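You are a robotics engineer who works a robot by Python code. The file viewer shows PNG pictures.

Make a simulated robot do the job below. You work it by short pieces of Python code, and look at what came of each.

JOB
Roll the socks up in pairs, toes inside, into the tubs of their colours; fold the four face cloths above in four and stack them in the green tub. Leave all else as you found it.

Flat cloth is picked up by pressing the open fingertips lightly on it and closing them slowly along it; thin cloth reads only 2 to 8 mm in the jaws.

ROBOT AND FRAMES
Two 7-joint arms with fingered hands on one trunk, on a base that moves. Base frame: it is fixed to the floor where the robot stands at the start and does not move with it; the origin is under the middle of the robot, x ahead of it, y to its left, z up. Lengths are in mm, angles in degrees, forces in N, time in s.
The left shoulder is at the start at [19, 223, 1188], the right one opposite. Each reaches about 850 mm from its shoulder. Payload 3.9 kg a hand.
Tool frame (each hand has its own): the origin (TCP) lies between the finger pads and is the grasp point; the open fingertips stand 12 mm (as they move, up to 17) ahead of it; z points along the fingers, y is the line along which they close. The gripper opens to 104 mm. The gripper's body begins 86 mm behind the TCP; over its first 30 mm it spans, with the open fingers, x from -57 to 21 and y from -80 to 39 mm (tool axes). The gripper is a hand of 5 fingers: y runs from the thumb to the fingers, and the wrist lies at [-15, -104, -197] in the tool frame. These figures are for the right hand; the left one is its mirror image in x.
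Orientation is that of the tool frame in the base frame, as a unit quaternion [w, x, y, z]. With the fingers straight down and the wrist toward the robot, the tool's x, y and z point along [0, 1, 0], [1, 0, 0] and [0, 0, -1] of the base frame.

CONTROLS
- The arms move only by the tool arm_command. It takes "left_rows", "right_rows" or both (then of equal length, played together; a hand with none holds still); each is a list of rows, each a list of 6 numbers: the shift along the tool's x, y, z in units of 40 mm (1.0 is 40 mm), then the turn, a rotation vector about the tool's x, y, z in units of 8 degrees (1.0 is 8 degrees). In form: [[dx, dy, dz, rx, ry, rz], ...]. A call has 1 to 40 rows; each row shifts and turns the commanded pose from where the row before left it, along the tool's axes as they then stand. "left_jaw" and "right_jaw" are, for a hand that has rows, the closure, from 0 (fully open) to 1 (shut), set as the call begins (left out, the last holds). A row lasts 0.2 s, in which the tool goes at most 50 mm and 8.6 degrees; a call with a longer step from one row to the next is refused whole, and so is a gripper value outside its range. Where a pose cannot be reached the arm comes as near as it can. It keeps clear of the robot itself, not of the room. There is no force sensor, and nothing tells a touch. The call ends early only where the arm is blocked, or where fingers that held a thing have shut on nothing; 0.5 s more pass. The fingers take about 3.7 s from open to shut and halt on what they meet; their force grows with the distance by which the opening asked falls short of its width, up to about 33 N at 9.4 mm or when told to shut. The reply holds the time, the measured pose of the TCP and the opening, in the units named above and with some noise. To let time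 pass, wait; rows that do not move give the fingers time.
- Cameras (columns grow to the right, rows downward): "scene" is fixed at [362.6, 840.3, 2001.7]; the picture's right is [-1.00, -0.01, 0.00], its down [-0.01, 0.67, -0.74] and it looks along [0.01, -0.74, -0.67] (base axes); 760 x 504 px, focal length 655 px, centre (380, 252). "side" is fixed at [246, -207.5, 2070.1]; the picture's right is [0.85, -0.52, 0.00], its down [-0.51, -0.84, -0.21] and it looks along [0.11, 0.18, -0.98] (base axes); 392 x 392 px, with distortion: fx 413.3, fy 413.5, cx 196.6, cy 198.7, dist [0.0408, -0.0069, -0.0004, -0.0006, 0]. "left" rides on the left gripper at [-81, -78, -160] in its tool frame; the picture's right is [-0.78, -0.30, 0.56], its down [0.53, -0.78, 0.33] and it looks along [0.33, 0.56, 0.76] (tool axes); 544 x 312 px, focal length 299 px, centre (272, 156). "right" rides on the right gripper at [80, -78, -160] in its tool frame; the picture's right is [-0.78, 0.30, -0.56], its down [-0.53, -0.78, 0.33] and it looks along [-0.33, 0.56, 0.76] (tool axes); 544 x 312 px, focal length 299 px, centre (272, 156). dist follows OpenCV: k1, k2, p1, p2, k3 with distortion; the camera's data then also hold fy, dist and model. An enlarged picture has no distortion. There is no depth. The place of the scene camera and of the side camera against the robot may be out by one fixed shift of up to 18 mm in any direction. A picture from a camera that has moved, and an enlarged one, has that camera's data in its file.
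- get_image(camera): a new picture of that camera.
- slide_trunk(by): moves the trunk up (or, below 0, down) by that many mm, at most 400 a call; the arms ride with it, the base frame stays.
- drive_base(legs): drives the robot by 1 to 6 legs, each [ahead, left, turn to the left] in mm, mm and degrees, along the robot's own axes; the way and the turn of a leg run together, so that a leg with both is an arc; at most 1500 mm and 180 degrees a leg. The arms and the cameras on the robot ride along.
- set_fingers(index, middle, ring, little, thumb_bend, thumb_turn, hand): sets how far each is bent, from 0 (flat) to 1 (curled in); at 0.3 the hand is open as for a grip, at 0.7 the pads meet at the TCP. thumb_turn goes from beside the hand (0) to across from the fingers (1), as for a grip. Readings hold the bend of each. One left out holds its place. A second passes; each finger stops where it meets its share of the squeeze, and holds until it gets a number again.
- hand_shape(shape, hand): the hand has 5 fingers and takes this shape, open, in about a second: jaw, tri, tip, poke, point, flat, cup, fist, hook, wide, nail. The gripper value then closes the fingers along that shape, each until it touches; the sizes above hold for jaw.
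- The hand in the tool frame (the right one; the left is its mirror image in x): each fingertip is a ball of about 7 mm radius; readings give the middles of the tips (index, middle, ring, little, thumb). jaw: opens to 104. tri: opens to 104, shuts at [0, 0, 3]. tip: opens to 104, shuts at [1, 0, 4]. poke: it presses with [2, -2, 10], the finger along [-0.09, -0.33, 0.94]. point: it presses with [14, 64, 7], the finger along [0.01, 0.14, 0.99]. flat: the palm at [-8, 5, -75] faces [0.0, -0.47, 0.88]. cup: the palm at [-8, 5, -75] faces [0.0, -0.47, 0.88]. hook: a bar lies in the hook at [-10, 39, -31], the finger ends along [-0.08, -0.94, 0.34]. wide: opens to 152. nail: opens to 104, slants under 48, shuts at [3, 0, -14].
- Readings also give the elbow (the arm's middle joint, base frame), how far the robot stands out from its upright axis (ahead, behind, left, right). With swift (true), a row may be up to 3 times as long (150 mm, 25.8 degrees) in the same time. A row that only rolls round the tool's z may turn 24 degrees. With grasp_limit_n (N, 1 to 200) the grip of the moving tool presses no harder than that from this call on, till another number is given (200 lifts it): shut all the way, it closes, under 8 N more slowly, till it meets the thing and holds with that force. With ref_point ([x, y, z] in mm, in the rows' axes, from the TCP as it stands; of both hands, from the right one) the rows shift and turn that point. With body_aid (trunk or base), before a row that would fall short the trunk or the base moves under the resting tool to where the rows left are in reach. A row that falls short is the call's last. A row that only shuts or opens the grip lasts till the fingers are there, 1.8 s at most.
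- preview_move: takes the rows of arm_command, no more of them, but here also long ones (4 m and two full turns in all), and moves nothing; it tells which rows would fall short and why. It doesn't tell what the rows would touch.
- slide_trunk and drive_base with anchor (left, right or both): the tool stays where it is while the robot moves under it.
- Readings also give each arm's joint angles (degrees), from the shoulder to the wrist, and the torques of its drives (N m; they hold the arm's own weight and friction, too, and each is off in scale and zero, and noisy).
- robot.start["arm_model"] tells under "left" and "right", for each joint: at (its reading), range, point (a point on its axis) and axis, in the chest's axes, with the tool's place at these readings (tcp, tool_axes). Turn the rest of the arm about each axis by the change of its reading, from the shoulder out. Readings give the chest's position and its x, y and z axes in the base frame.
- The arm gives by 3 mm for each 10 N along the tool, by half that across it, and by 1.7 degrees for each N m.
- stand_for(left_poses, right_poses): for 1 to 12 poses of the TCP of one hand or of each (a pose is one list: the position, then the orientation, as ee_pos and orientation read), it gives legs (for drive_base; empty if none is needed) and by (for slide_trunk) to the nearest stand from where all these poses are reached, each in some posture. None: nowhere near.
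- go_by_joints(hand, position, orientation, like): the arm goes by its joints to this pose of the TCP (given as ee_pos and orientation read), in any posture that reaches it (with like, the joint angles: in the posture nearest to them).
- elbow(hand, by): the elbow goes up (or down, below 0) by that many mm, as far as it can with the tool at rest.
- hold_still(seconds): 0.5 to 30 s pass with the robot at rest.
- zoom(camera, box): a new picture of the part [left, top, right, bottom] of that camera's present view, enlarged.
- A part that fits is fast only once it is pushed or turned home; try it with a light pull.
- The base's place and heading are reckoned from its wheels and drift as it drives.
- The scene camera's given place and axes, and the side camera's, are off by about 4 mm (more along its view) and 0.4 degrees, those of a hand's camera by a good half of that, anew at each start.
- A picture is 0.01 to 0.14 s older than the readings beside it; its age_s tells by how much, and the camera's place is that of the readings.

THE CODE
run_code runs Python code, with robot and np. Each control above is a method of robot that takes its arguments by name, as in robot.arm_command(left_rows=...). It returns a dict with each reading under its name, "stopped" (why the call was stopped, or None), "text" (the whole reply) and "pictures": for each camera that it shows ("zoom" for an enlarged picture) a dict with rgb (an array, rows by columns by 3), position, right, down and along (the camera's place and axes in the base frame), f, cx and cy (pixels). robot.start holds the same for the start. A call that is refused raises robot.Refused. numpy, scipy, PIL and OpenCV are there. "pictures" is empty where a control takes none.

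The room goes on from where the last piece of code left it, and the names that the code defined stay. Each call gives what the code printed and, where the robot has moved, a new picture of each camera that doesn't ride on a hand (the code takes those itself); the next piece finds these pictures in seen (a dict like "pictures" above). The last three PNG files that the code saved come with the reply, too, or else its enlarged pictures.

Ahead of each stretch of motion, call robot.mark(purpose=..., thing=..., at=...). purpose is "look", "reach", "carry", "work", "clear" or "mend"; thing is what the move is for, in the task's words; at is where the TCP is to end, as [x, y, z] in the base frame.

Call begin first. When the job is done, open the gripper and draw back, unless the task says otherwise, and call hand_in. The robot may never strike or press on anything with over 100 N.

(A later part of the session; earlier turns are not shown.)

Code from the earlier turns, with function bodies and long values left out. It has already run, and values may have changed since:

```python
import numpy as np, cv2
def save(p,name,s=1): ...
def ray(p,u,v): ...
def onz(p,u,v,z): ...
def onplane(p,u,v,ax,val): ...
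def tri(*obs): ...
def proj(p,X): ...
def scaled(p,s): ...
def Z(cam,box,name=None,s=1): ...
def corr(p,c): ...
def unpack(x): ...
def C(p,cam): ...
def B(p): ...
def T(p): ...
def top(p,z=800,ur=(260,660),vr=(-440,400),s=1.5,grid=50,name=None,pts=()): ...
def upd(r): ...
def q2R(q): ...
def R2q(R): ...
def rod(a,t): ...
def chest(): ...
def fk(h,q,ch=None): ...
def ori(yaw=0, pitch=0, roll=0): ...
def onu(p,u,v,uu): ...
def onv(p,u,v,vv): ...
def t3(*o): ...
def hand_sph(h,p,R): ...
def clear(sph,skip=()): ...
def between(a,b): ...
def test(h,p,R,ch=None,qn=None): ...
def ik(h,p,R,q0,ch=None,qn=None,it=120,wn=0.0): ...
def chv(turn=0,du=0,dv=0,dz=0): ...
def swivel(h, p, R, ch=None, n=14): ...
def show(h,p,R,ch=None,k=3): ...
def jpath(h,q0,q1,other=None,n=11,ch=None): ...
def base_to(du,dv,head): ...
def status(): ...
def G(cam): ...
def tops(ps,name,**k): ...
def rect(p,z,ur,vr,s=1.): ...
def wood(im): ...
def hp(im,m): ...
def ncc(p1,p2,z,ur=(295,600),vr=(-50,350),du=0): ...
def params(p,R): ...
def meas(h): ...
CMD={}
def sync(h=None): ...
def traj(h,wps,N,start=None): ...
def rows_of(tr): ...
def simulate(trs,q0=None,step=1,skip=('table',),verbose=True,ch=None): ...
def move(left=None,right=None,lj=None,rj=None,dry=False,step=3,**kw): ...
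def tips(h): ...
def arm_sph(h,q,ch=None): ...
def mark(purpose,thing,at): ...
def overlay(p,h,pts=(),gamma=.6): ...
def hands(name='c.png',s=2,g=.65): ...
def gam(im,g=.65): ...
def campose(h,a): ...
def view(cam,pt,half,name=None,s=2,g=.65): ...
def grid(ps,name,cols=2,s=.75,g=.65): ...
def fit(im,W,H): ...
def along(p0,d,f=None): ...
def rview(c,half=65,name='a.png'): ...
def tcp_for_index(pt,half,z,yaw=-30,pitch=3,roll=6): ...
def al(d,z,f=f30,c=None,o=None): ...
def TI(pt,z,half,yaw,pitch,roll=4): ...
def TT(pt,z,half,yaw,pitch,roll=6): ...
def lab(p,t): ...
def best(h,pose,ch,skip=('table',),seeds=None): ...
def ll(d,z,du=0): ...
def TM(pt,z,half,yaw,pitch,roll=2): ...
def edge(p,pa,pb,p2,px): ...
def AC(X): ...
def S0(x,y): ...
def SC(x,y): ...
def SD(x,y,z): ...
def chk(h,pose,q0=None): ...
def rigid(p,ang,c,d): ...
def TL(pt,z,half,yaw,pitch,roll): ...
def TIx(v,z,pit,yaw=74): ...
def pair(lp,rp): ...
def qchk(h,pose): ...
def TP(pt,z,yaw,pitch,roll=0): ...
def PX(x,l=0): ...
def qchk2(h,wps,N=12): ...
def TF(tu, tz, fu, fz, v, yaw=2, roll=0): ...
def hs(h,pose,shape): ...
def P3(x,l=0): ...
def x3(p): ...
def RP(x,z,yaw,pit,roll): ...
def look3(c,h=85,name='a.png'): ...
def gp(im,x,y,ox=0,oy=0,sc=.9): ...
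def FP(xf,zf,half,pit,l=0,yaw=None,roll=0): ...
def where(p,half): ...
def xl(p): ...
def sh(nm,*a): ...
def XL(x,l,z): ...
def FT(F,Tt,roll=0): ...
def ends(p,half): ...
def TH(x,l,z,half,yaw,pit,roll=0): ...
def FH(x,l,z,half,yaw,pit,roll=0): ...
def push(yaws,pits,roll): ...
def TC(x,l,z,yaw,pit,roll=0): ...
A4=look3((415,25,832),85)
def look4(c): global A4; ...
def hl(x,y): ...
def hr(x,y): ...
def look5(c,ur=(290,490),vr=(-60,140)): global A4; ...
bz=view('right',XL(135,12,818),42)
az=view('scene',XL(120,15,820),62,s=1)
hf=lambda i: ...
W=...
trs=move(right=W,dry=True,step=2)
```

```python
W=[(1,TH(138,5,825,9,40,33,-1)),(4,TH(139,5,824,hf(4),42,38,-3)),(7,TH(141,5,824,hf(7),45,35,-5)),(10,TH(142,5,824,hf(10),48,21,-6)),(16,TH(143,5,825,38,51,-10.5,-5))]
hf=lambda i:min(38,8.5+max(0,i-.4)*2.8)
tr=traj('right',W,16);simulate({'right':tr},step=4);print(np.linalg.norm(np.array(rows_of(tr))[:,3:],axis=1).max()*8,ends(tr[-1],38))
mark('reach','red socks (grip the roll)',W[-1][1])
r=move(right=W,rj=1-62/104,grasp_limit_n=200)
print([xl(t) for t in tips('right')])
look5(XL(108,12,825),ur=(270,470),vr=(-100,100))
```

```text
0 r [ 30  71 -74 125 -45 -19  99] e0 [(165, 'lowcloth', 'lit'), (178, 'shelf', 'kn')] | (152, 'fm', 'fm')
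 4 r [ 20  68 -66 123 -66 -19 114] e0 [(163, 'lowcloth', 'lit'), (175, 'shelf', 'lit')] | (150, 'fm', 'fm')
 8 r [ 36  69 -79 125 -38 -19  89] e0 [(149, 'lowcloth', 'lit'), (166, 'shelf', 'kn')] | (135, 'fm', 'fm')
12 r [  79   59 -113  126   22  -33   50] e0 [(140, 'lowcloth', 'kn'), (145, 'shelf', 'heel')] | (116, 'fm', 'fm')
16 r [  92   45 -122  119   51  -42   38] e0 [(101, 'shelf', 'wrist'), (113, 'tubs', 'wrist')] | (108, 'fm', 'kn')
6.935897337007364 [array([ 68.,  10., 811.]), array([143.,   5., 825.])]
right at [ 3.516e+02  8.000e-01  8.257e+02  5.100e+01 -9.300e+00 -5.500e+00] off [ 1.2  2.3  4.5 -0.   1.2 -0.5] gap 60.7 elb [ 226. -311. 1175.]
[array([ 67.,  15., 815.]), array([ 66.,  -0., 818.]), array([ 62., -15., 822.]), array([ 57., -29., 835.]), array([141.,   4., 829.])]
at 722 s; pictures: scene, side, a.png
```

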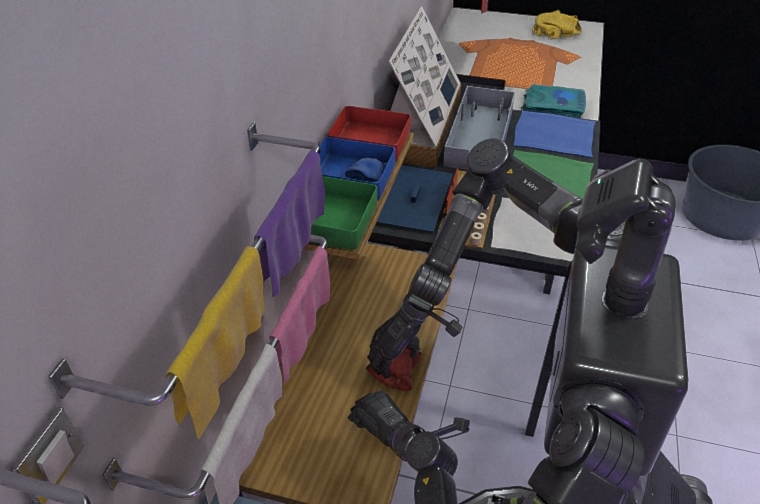

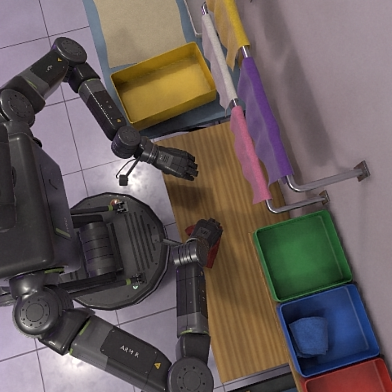

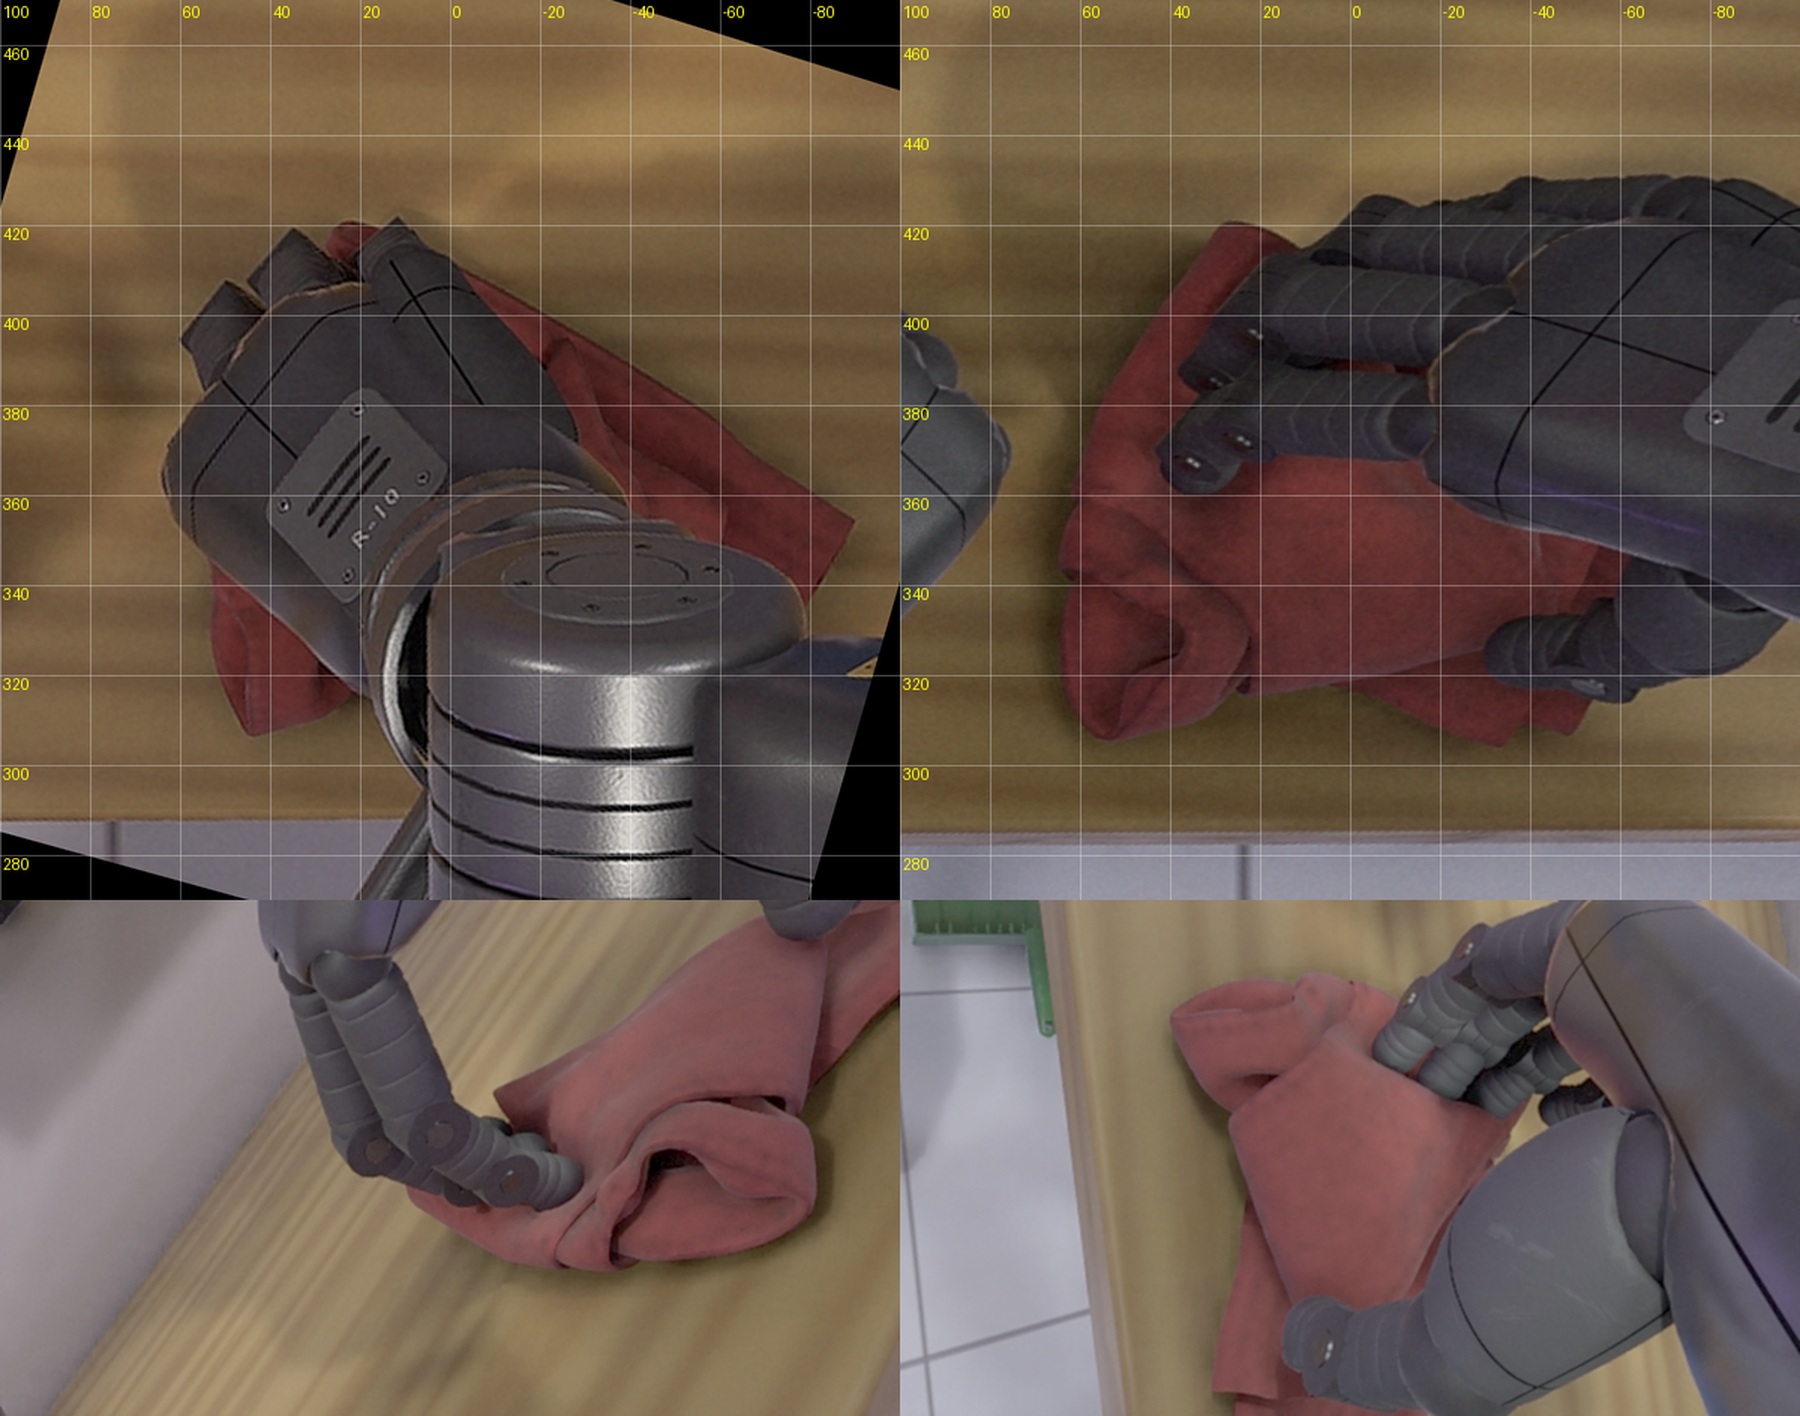

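```python
sh('nose near',hl(806,1112),hr(1230,1122))
sh('nose mid?',hl(828,950),hr(1300,1310))
sh('B end',hl(808,1200),hr(1172,1018))
print([ (nm,T(onz(*hr(x,y),z)).round()) for nm,(x,y,z) in dict(n1=(1245,1195,820),n2=(1285,1290,820),faredge=(1420,1290,828),Bcuff=(1215,1390,810)).items()])
az=view('scene',(345,0,820),80,s=1);bz=view('right',(335,-10,820),55)
grid([bz,az],'a.png',cols=1,s=1,g=.45);print(CMD['right'],meas('right'))
```

```text
nose near [320.  17. 811.] [112.  43. 811.] [1.3, 1.3]
nose mid? [328. -30. 819.] [141.   5. 819.] [1.3, 1.3]
B end [309.  45. 810.] [ 99.  70. 810.] [0.5, 0.5]
[('n1', array([318.,  -0., 820.])), ('n2', array([325., -24., 820.])), ('faredge', array([359., -32., 828.])), ('Bcuff', array([309., -44., 810.]))]
[350.48004504  -1.50956205 821.20949267  51.         -10.5
  -5.        ] [ 3.51647108e+02  8.19230660e-01  8.25700000e+02  5.09987189e+01
 -9.28817447e+00 -5.54531843e+00]
at 722 s; pictures: a.png
```

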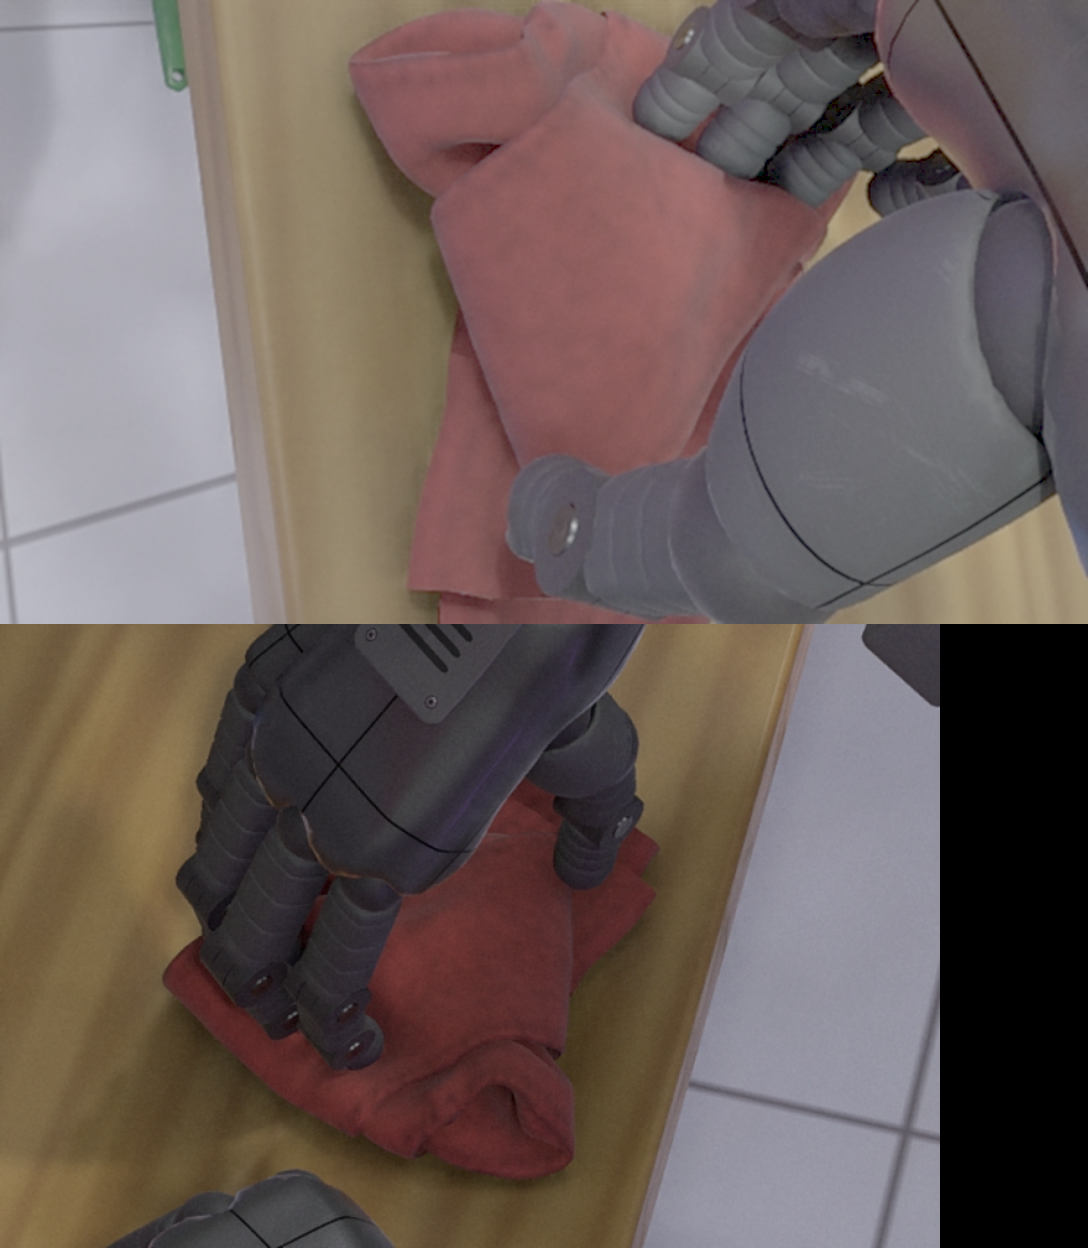

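```python
print(status())
print(CMD)
import inspect
```

```text
left tcp [372.2 185.7 870.5] gap 0.0 q [ 32  48 -70 128 -13 -43  56] elb [114. 588. 990.] [(50, 'tray', 'fore'), (61, 'table', 'thm'), (106, 'lowcloth', 'lit')]
right tcp [3.516e+02 8.000e-01 8.257e+02] gap 60.7 q [  91   46 -120  119   50  -43   38] elb [ 226. -311. 1175.] [(42, 'table', 'fm'), (104, 'shelf', 'wrist'), (114, 'tubs', 'wrist')]
t 722.3 base [-31.2 136.5] -15.6 chest z 1188.8 stopped None
None
{'left': array([372., 185., 872., -42.,  32.,   9.]), 'right': array([350.48004504,  -1.50956205, 821.20949267,  51.        ,
       -10.5       ,  -5.        ])}
at 722 s; pictures: none, as the robot has not moved
```

```python
r=look5((355,0,815),ur=(270,470),vr=(-130,130))
```

```text
Traceback (most recent call last):
  File "code443", line 1, in <module>
    r=look5((355,0,815),ur=(270,470),vr=(-130,130))
  File "code432", line 14, in look5
    save(np.vstack([im,im2]),'a.png',1.5);A4=(a,s2,lz,bz)
         ~~~~~~~~~^^^^^^^^^^
ValueError: all the input array dimensions except for the concatenation axis must match exactly, but along dimension 1, the array at index 0 has size 1560 and the array at index 1 has size 1200
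at 722 s; pictures: 2228_zoom.png, 2230_zoom.png, 2232_zoom.png
```

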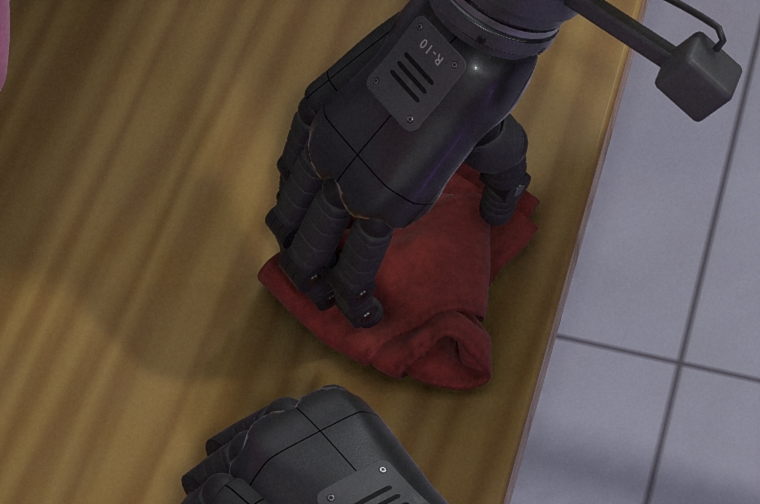

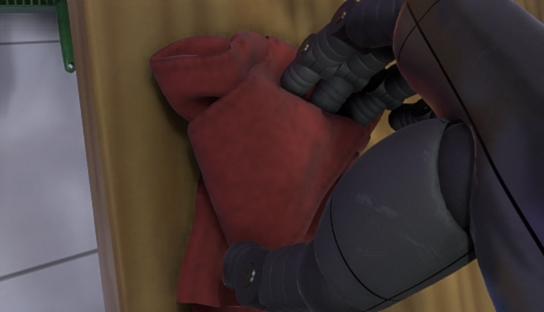

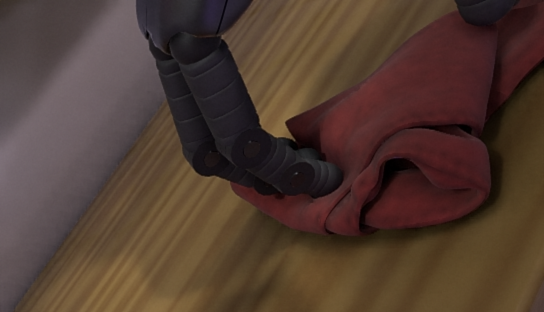

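```python
r=look5((355,0,815),ur=(270,470),vr=(-110,90))
print(tips('right'))
```

```text
[[371.1  31.3 815.1]
 [383.3  21.6 817.7]
 [396.6  14.4 822.3]
 [410.2   8.4 834.7]
 [328.6 -30.  828.6]]
at 722 s; pictures: a.png
```

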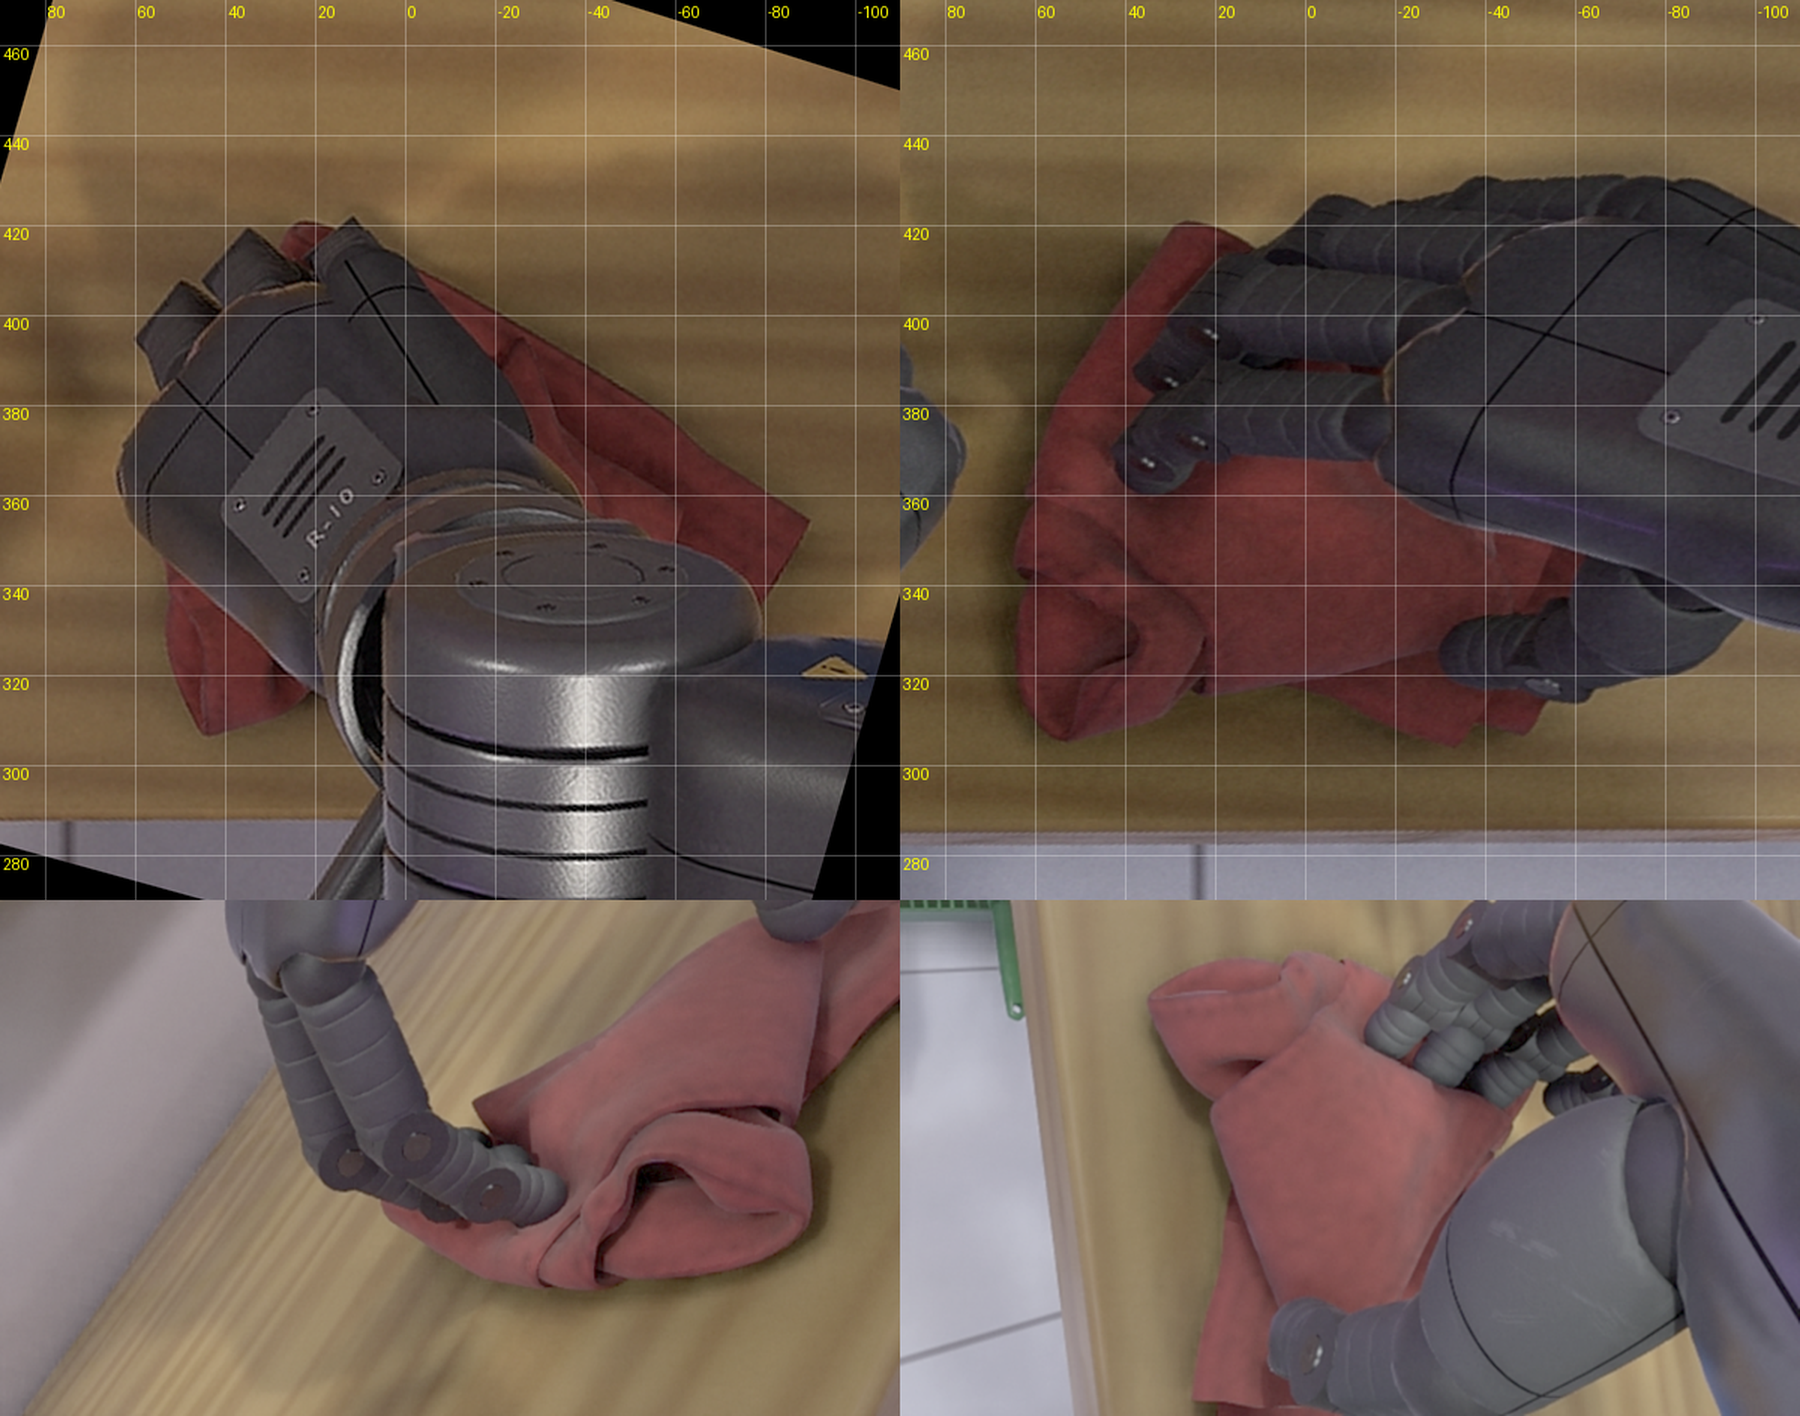

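```python
c0=np.array([324.,-2.]);a_=np.radians(11);d=np.array([np.cos(a_),np.sin(a_)]);n=np.array([-np.sin(a_),np.cos(a_)])
print(XL(0,0,0),XL(10,0,0),XL(0,10,0))
p1=[349,-1.5,838,46,-7,-3]
p2=FH(26,3,846,28,12,6,3)
print(np.round(p2,1),ends(p2,28))
tr=move(right=[(2,p1),(8,p2)],dry=True,step=2)
for p in tr['right']: print(ends(p,33))
```

```text
[324.  -2.   0.] [ 3.33816272e+02 -9.19100462e-02  0.00000000e+00] [322.09191005   7.81627183   0.        ]
[ 3.214e+02 -1.000e-01  8.464e+02  1.200e+01  6.000e+00  3.000e+00] [array([ 26.,   3., 846.]), array([-30.,   2., 840.])]
max step 9.1 8.4
 0 r [  91   45 -121  118   51  -43   37] e0 [(101, 'shelf', 'wrist'), (113, 'tubs', 'wrist')] | (108, 'fm', 'kn')
 2 r [  91   49 -118  122   49  -43   44] e0 [(108, 'shelf', 'wrist'), (118, 'tubs', 'wrist')] | (109, 'fm', 'kn')
 4 r [  84   53 -113  127   35  -48   61] e0 [(130, 'shelf', 'heel'), (138, 'lowcloth', 'kn')] | (117, 'fm', 'kn')
 6 r [  76   55 -109  134   19  -60   82] e0 [(156, 'shelf', 'heel'), (158, 'lowcloth', 'kn')] | (128, 'fm', 'kn')
 8 r [  71   54 -107  136   12  -68   91] e0 [(168, 'lowcloth', 'lit'), (170, 'shelf', 'heel')] | (122, 'cam', 'cam')
every row is in reach
right fingertips at the last pose, as now bent (base frame): [[346.0, -81.0, 845.0], [345.0, -97.0, 845.0], [346.0, -114.0, 847.0], [346.0, -129.0, 859.0], [270.0, -82.0, 838.0]]
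[array([ 51.,  16., 812.]), array([  1., -26., 824.])]
[array([ 51.,  15., 820.]), array([ -0., -25., 831.])]
[array([ 51.,  14., 831.]), array([ -2., -23., 839.])]
[array([ 50.,  13., 835.]), array([ -7., -20., 840.])]
[array([ 47.,  11., 838.]), array([-14., -15., 840.])]
[array([ 42.,   8., 841.]), array([-21., -10., 840.])]
[array([ 37.,   6., 844.]), array([-28.,  -4., 840.])]
[array([ 33.,   4., 846.]), array([-33.,   0., 840.])]
[array([ 31.,   3., 847.]), array([-35.,   2., 840.])]
at 722 s; pictures: scene, side
```

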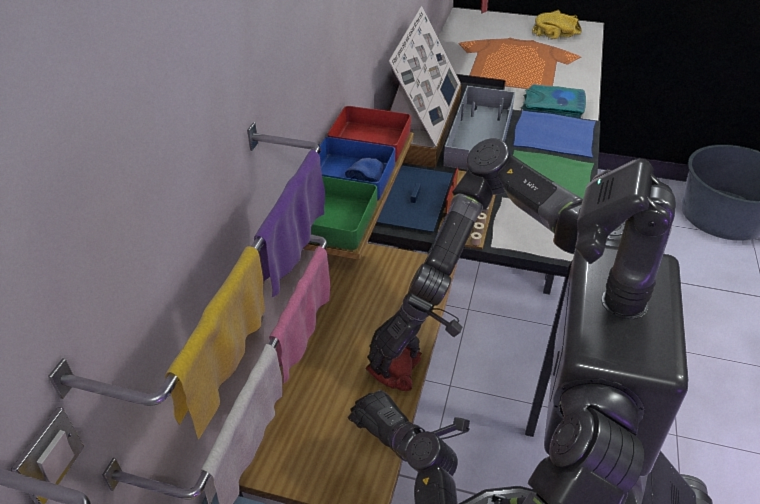

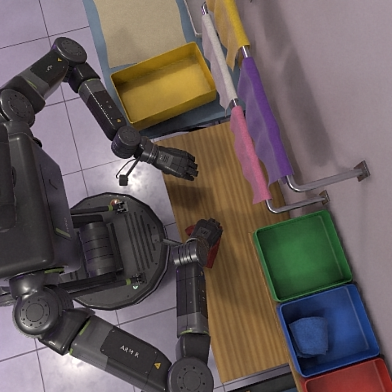

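```python
p2=FH(27,3,844,30,16,4,3)
mark('reach','red socks',p2)
r=move(right=[(2,p1),(9,p2)],rj=0.55,grasp_limit_n=200)
print(tips('right'))
look5((355,0,815),ur=(270,470),vr=(-110,90))
```

```text
right at [329.1  -1.8 842.5  24.2   1.6   1.7] off [ 8.2  0.6 -2.7  8.2 -2.4 -1.3] gap 45.1 elb [ 180. -347. 1134.]
STOPPED stopped in row 7 (right hand): the held thing left the tool; the commanded pose is now the measured one bout the tool's z of: [100.0, -40.0]
trunk travel left (down, up): [-303.0, 88.0]
robot x, y, heading: [5.9, 140.0, -15.6]
stands out: [440.0, 370.0, 520.0, 550.0]
chest position: [-15.0, 144.7, 1188.9]
chest axes: [[0.9633, -0.2667, -0.0299], [0.2669, 0.9637, 0.0001], [0.0287, -0.0081, 0.9996]]
stopped in row 7 (right hand): the held thing left the tool; the commanded pose is now the measured one
[[ 3.540e+02  1.600e+01  8.394e+02]
 [ 3.612e+02  3.000e-01  8.395e+02]
 [ 3.676e+02 -1.480e+01  8.410e+02]
 [ 3.772e+02 -2.740e+01  8.544e+02]
 [ 2.997e+02 -1.540e+01  8.388e+02]]
at 724 s; pictures: scene, side, a.png
```

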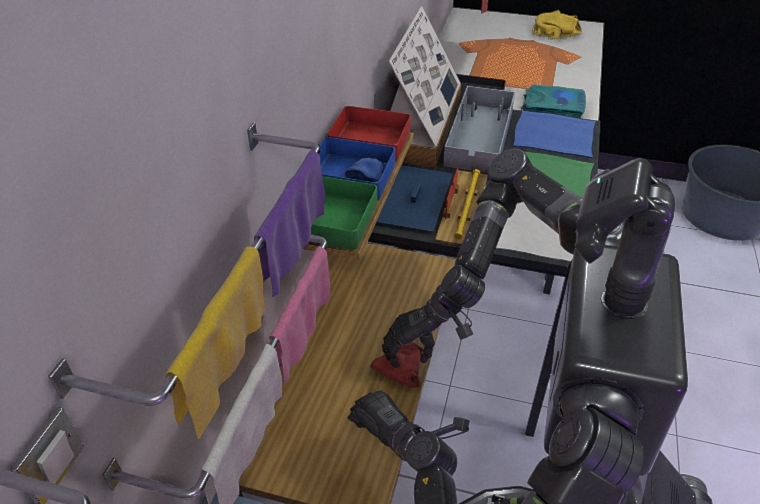

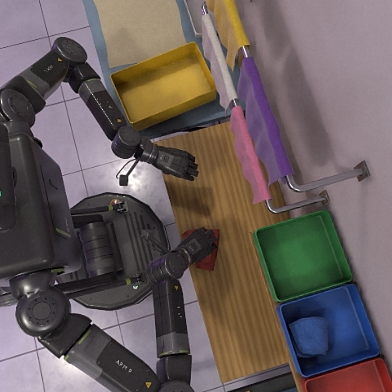

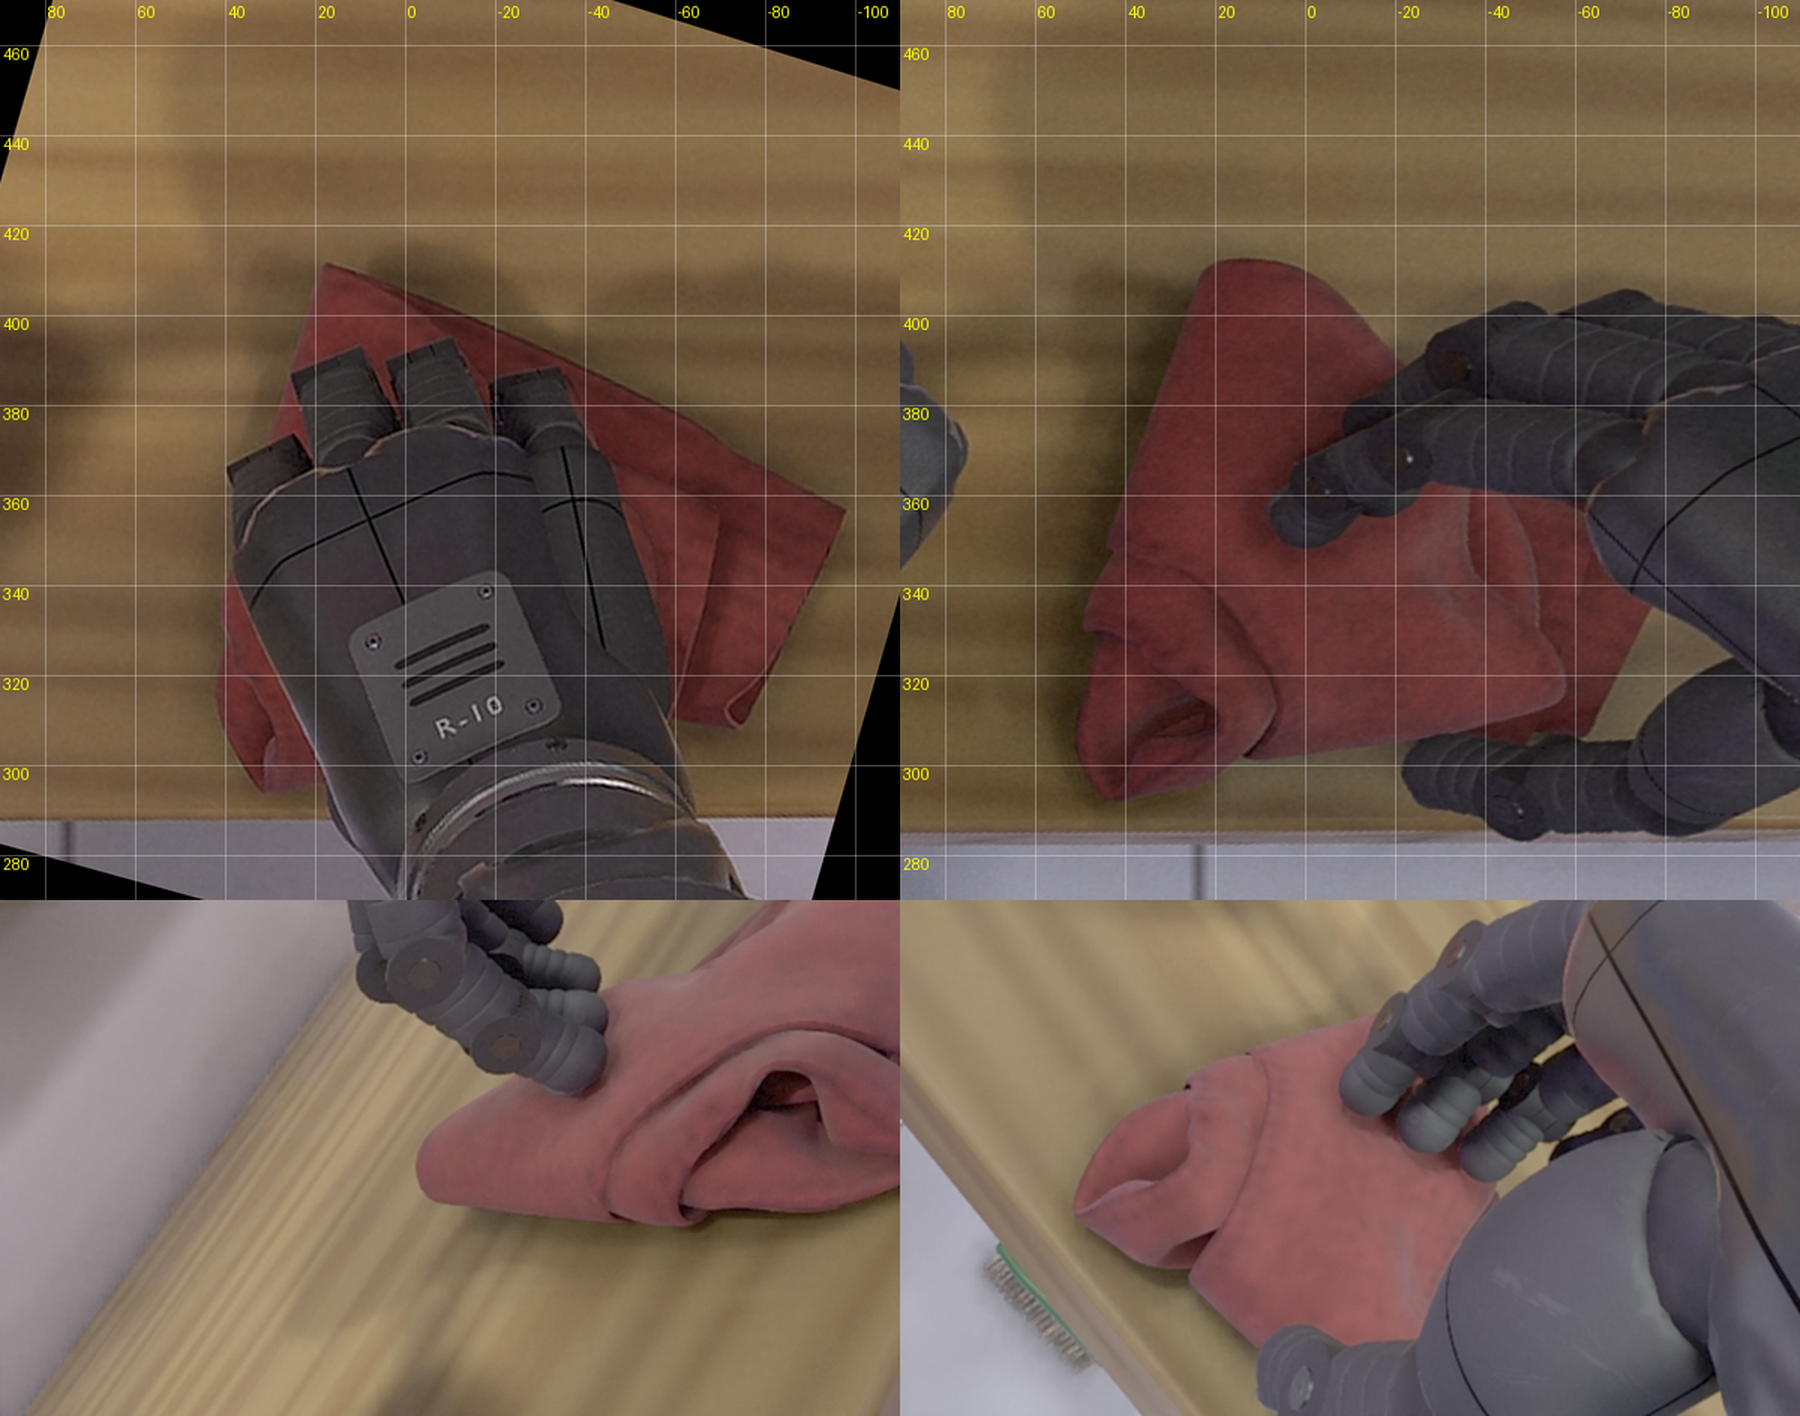

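```python
sync('right');print(CMD['right'])
def rs(x,y):
    # pixel in the rectified scene panel of look5 (ur, vr in RV)
    u=RV[0][1]-y/4.5;v=RV[1][1]-(x-900)/4.5;p=A4[0];q=proj(p,B([u,v,812]));return (p,q[0],q[1])
def rd(x,y):
    u=RV[0][1]-y/4.5;v=RV[1][1]-x/4.5;p=A4[1];q=proj(p,B([u,v,812]));return (p,q[0],q[1])
RV=((270,470),(-110,90))
sh('A near nose',rs(1250,757),hr(1195,1275))
sh('B corner',rs(1110,797),hr(1075,1212),rd(263,792))
sh('A back near',rs(1112,553),hr(1250,1052),hl(612,1200))
sh('far back',rd(326,264),rs(1210,268))
a,s,l,b=look3((335,-15,820),70)
```

```text
[329.14385388  -1.81203044 842.5         24.19857377   1.59222522
   1.66390749]
A near nose [305.   6. 806.] [-17.  11. 806.] [2.9, 2.9]
B corner [296.  33. 800.] [-21.  40. 800.] [1.6, 2.7, 1.5]
A back near [348.  39. 815.] [ 31.  36. 815.] [5.1, 3.0, 3.0]
far back [412.  18. 808.] [ 90.   3. 808.] [0.1, 0.1]
at 724 s; pictures: a.png
```

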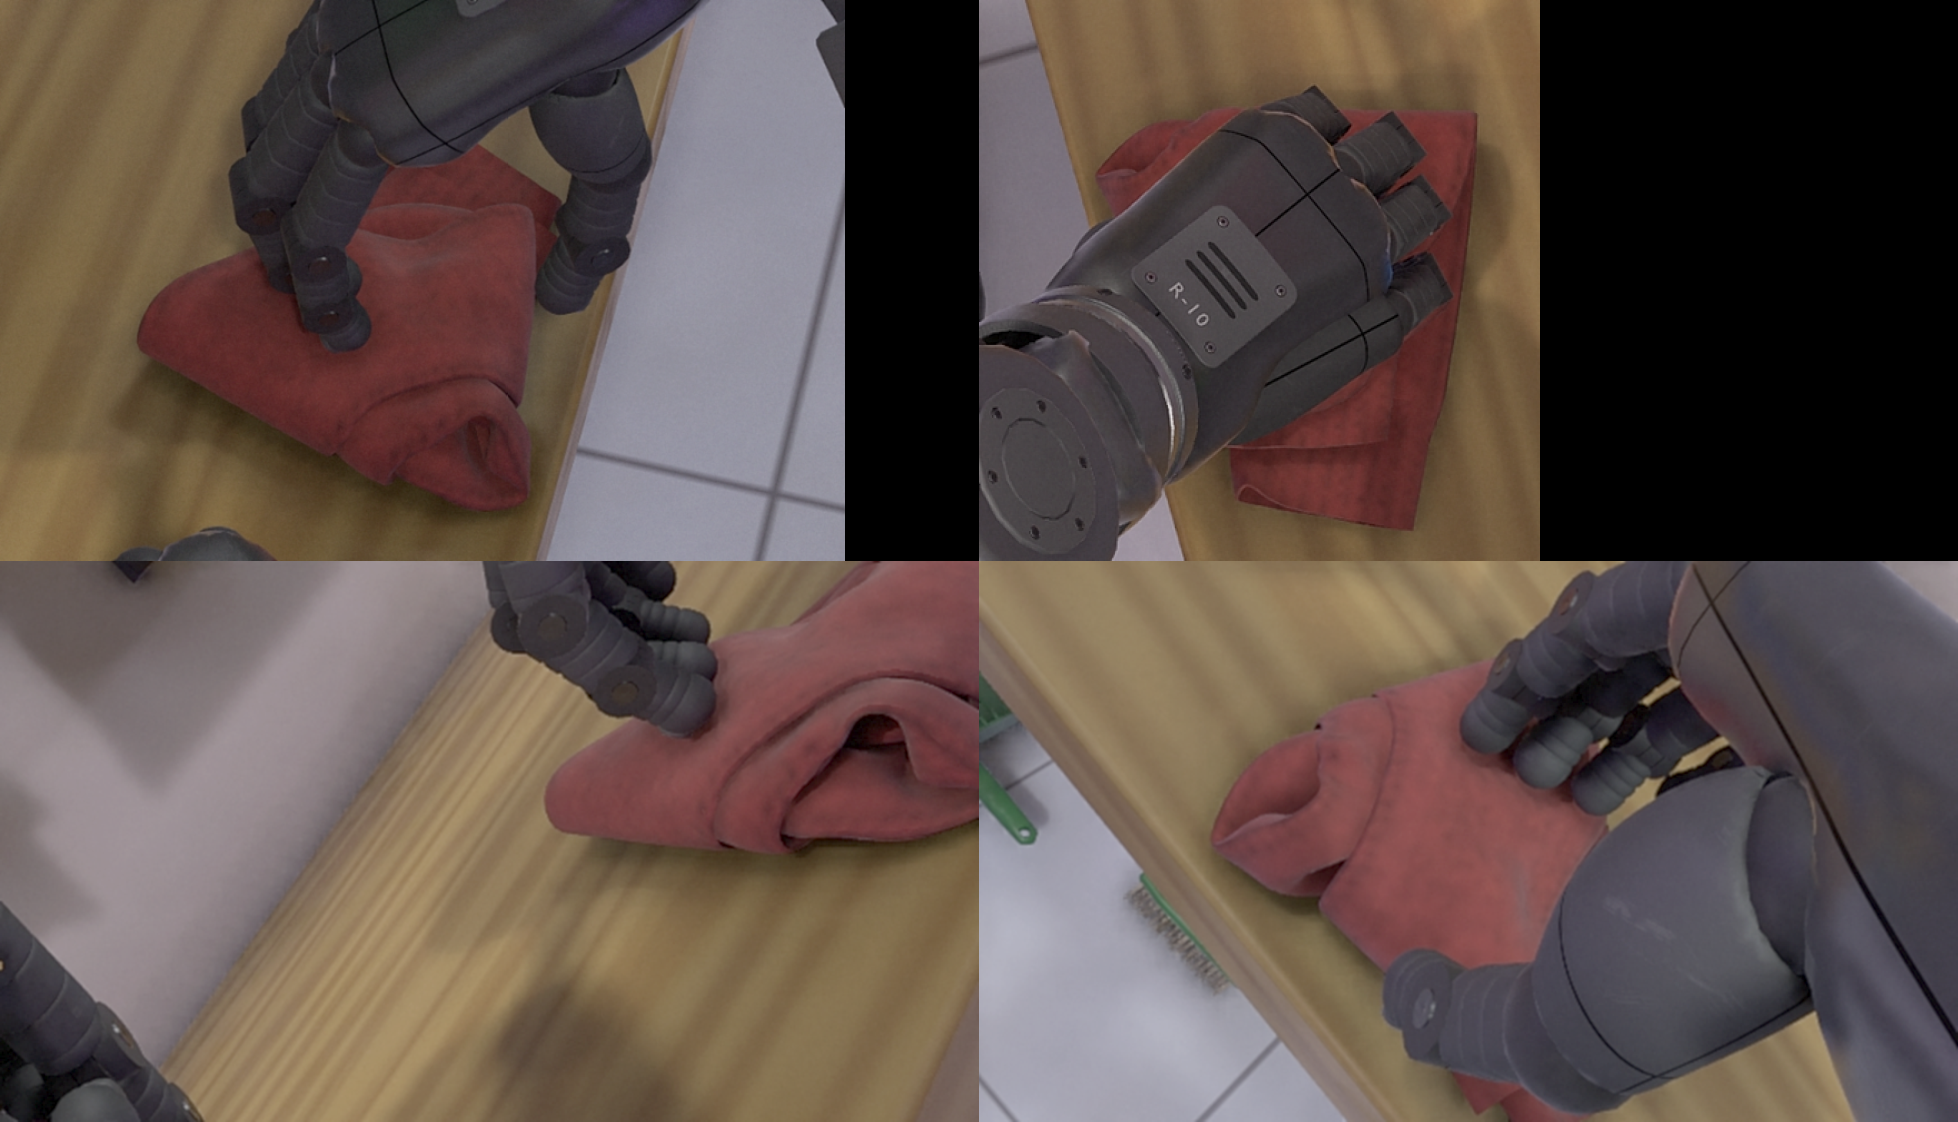

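```python
c0=np.array([307.,-8.]);a_=np.radians(12);d=np.array([np.cos(a_),np.sin(a_)]);n=np.array([-np.sin(a_),np.cos(a_)])
h=29.5
p1=FH(46,6,846,h,21,3,2)
p2=FH(32,1,840,h,16,6,3)
p3=FH(30,1,819.5,h,15,7,3)
for p in(CMD['right'],p1,p2,p3):print(np.round(p,1),ends(p,h))
tr=move(right=[(1,p1),(3,p2),(7,p3)],dry=True,step=2)
```

```text
[329.1  -1.8 842.5  24.2   1.6   1.7] [array([ 52.,   8., 840.]), array([ -6.,  -5., 838.])]
[323.1  -3.3 847.7  21.    3.    2. ] [array([ 46.,   6., 846.]), array([-12.,  -3., 843.])]
[309.6  -8.7 840.2  16.    6.    3. ] [array([ 32.,   1., 840.]), array([-27.,  -3., 834.])]
[307.5  -8.6 819.2  15.    7.    3. ] [array([ 30.,   1., 820.]), array([-28.,  -2., 812.])]
max step 9.1 3.6
 0 r [  78   56 -110  132   24  -55   76] e0 [(150, 'shelf', 'heel'), (155, 'lowcloth', 'kn')] | (127, 'fm', 'kn')
 2 r [  73   57 -109  136   14  -61   85] e0 [(170, 'shelf', 'palm'), (171, 'lowcloth', 'lit')] | (137, 'cam', 'cam')
 4 r [  69   58 -109  137    8  -63   89] e0 [(185, 'lowcloth', 'lit'), (186, 'shelf', 'palm')] | (133, 'cam', 'cam')
 6 r [  67   57 -110  136    4  -63   91] e0 [(195, 'lowcloth', 'kn'), (196, 'shelf', 'heel')] | (129, 'cam', 'cam')
 7 r [  67   57 -110  135    4  -63   91] e0 [(196, 'lowcloth', 'kn'), (197, 'shelf', 'heel')] | (128, 'cam', 'cam')
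every row is in reach
right fingertips at the last pose, as now bent (base frame): [[324.0, -84.0, 819.0], [324.0, -101.0, 818.0], [323.0, -117.0, 821.0], [325.0, -133.0, 833.0], [262.0, -89.0, 812.0]]
at 724 s; pictures: scene, side
```

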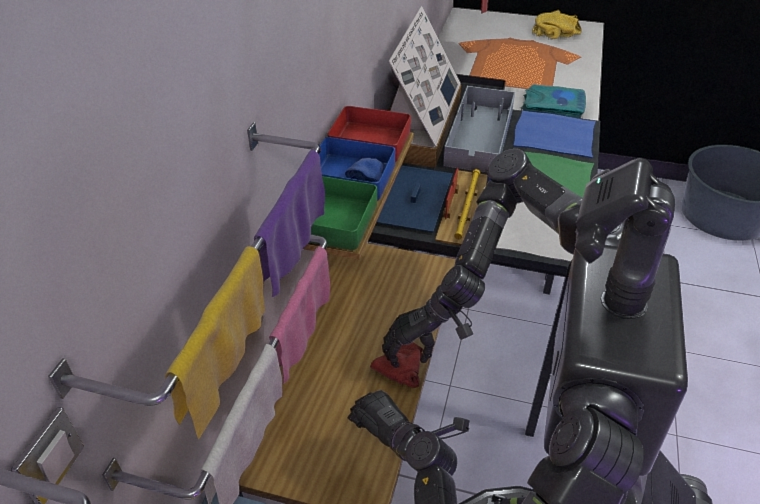

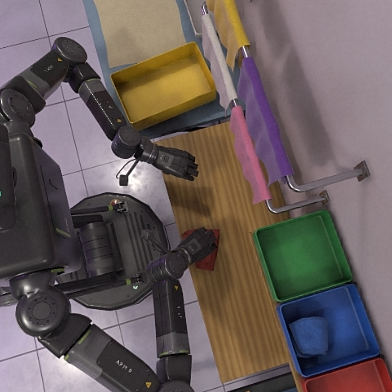

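```python
p1=FH(51,7,851,h,23,2,2)
p2=FH(33,1,846,h,16,6,3)
p3=FH(31,1,820,h,15,7,3)
mark('reach','red socks',p3)
r=move(right=[(2,p1),(5,p2),(9,p3)],grasp_limit_n=5)
print(tips('right'))
a,s,l,b=look3((330,-10,818),65)
```

```text
right at [308.   -8.6 820.5  14.9   7.1   3.1] off [-0.5 -0.2  0.8 -0.1  0.1  0.1] gap 46.8 elb [ 158. -352. 1098.]
[[336.5   5.7 820.3]
 [341.2 -10.9 820.3]
 [343.9 -27.6 821.2]
 [350.2 -42.2 834.5]
 [277.2 -17.1 813.7]]
at 727 s; pictures: scene, side, a.png
```

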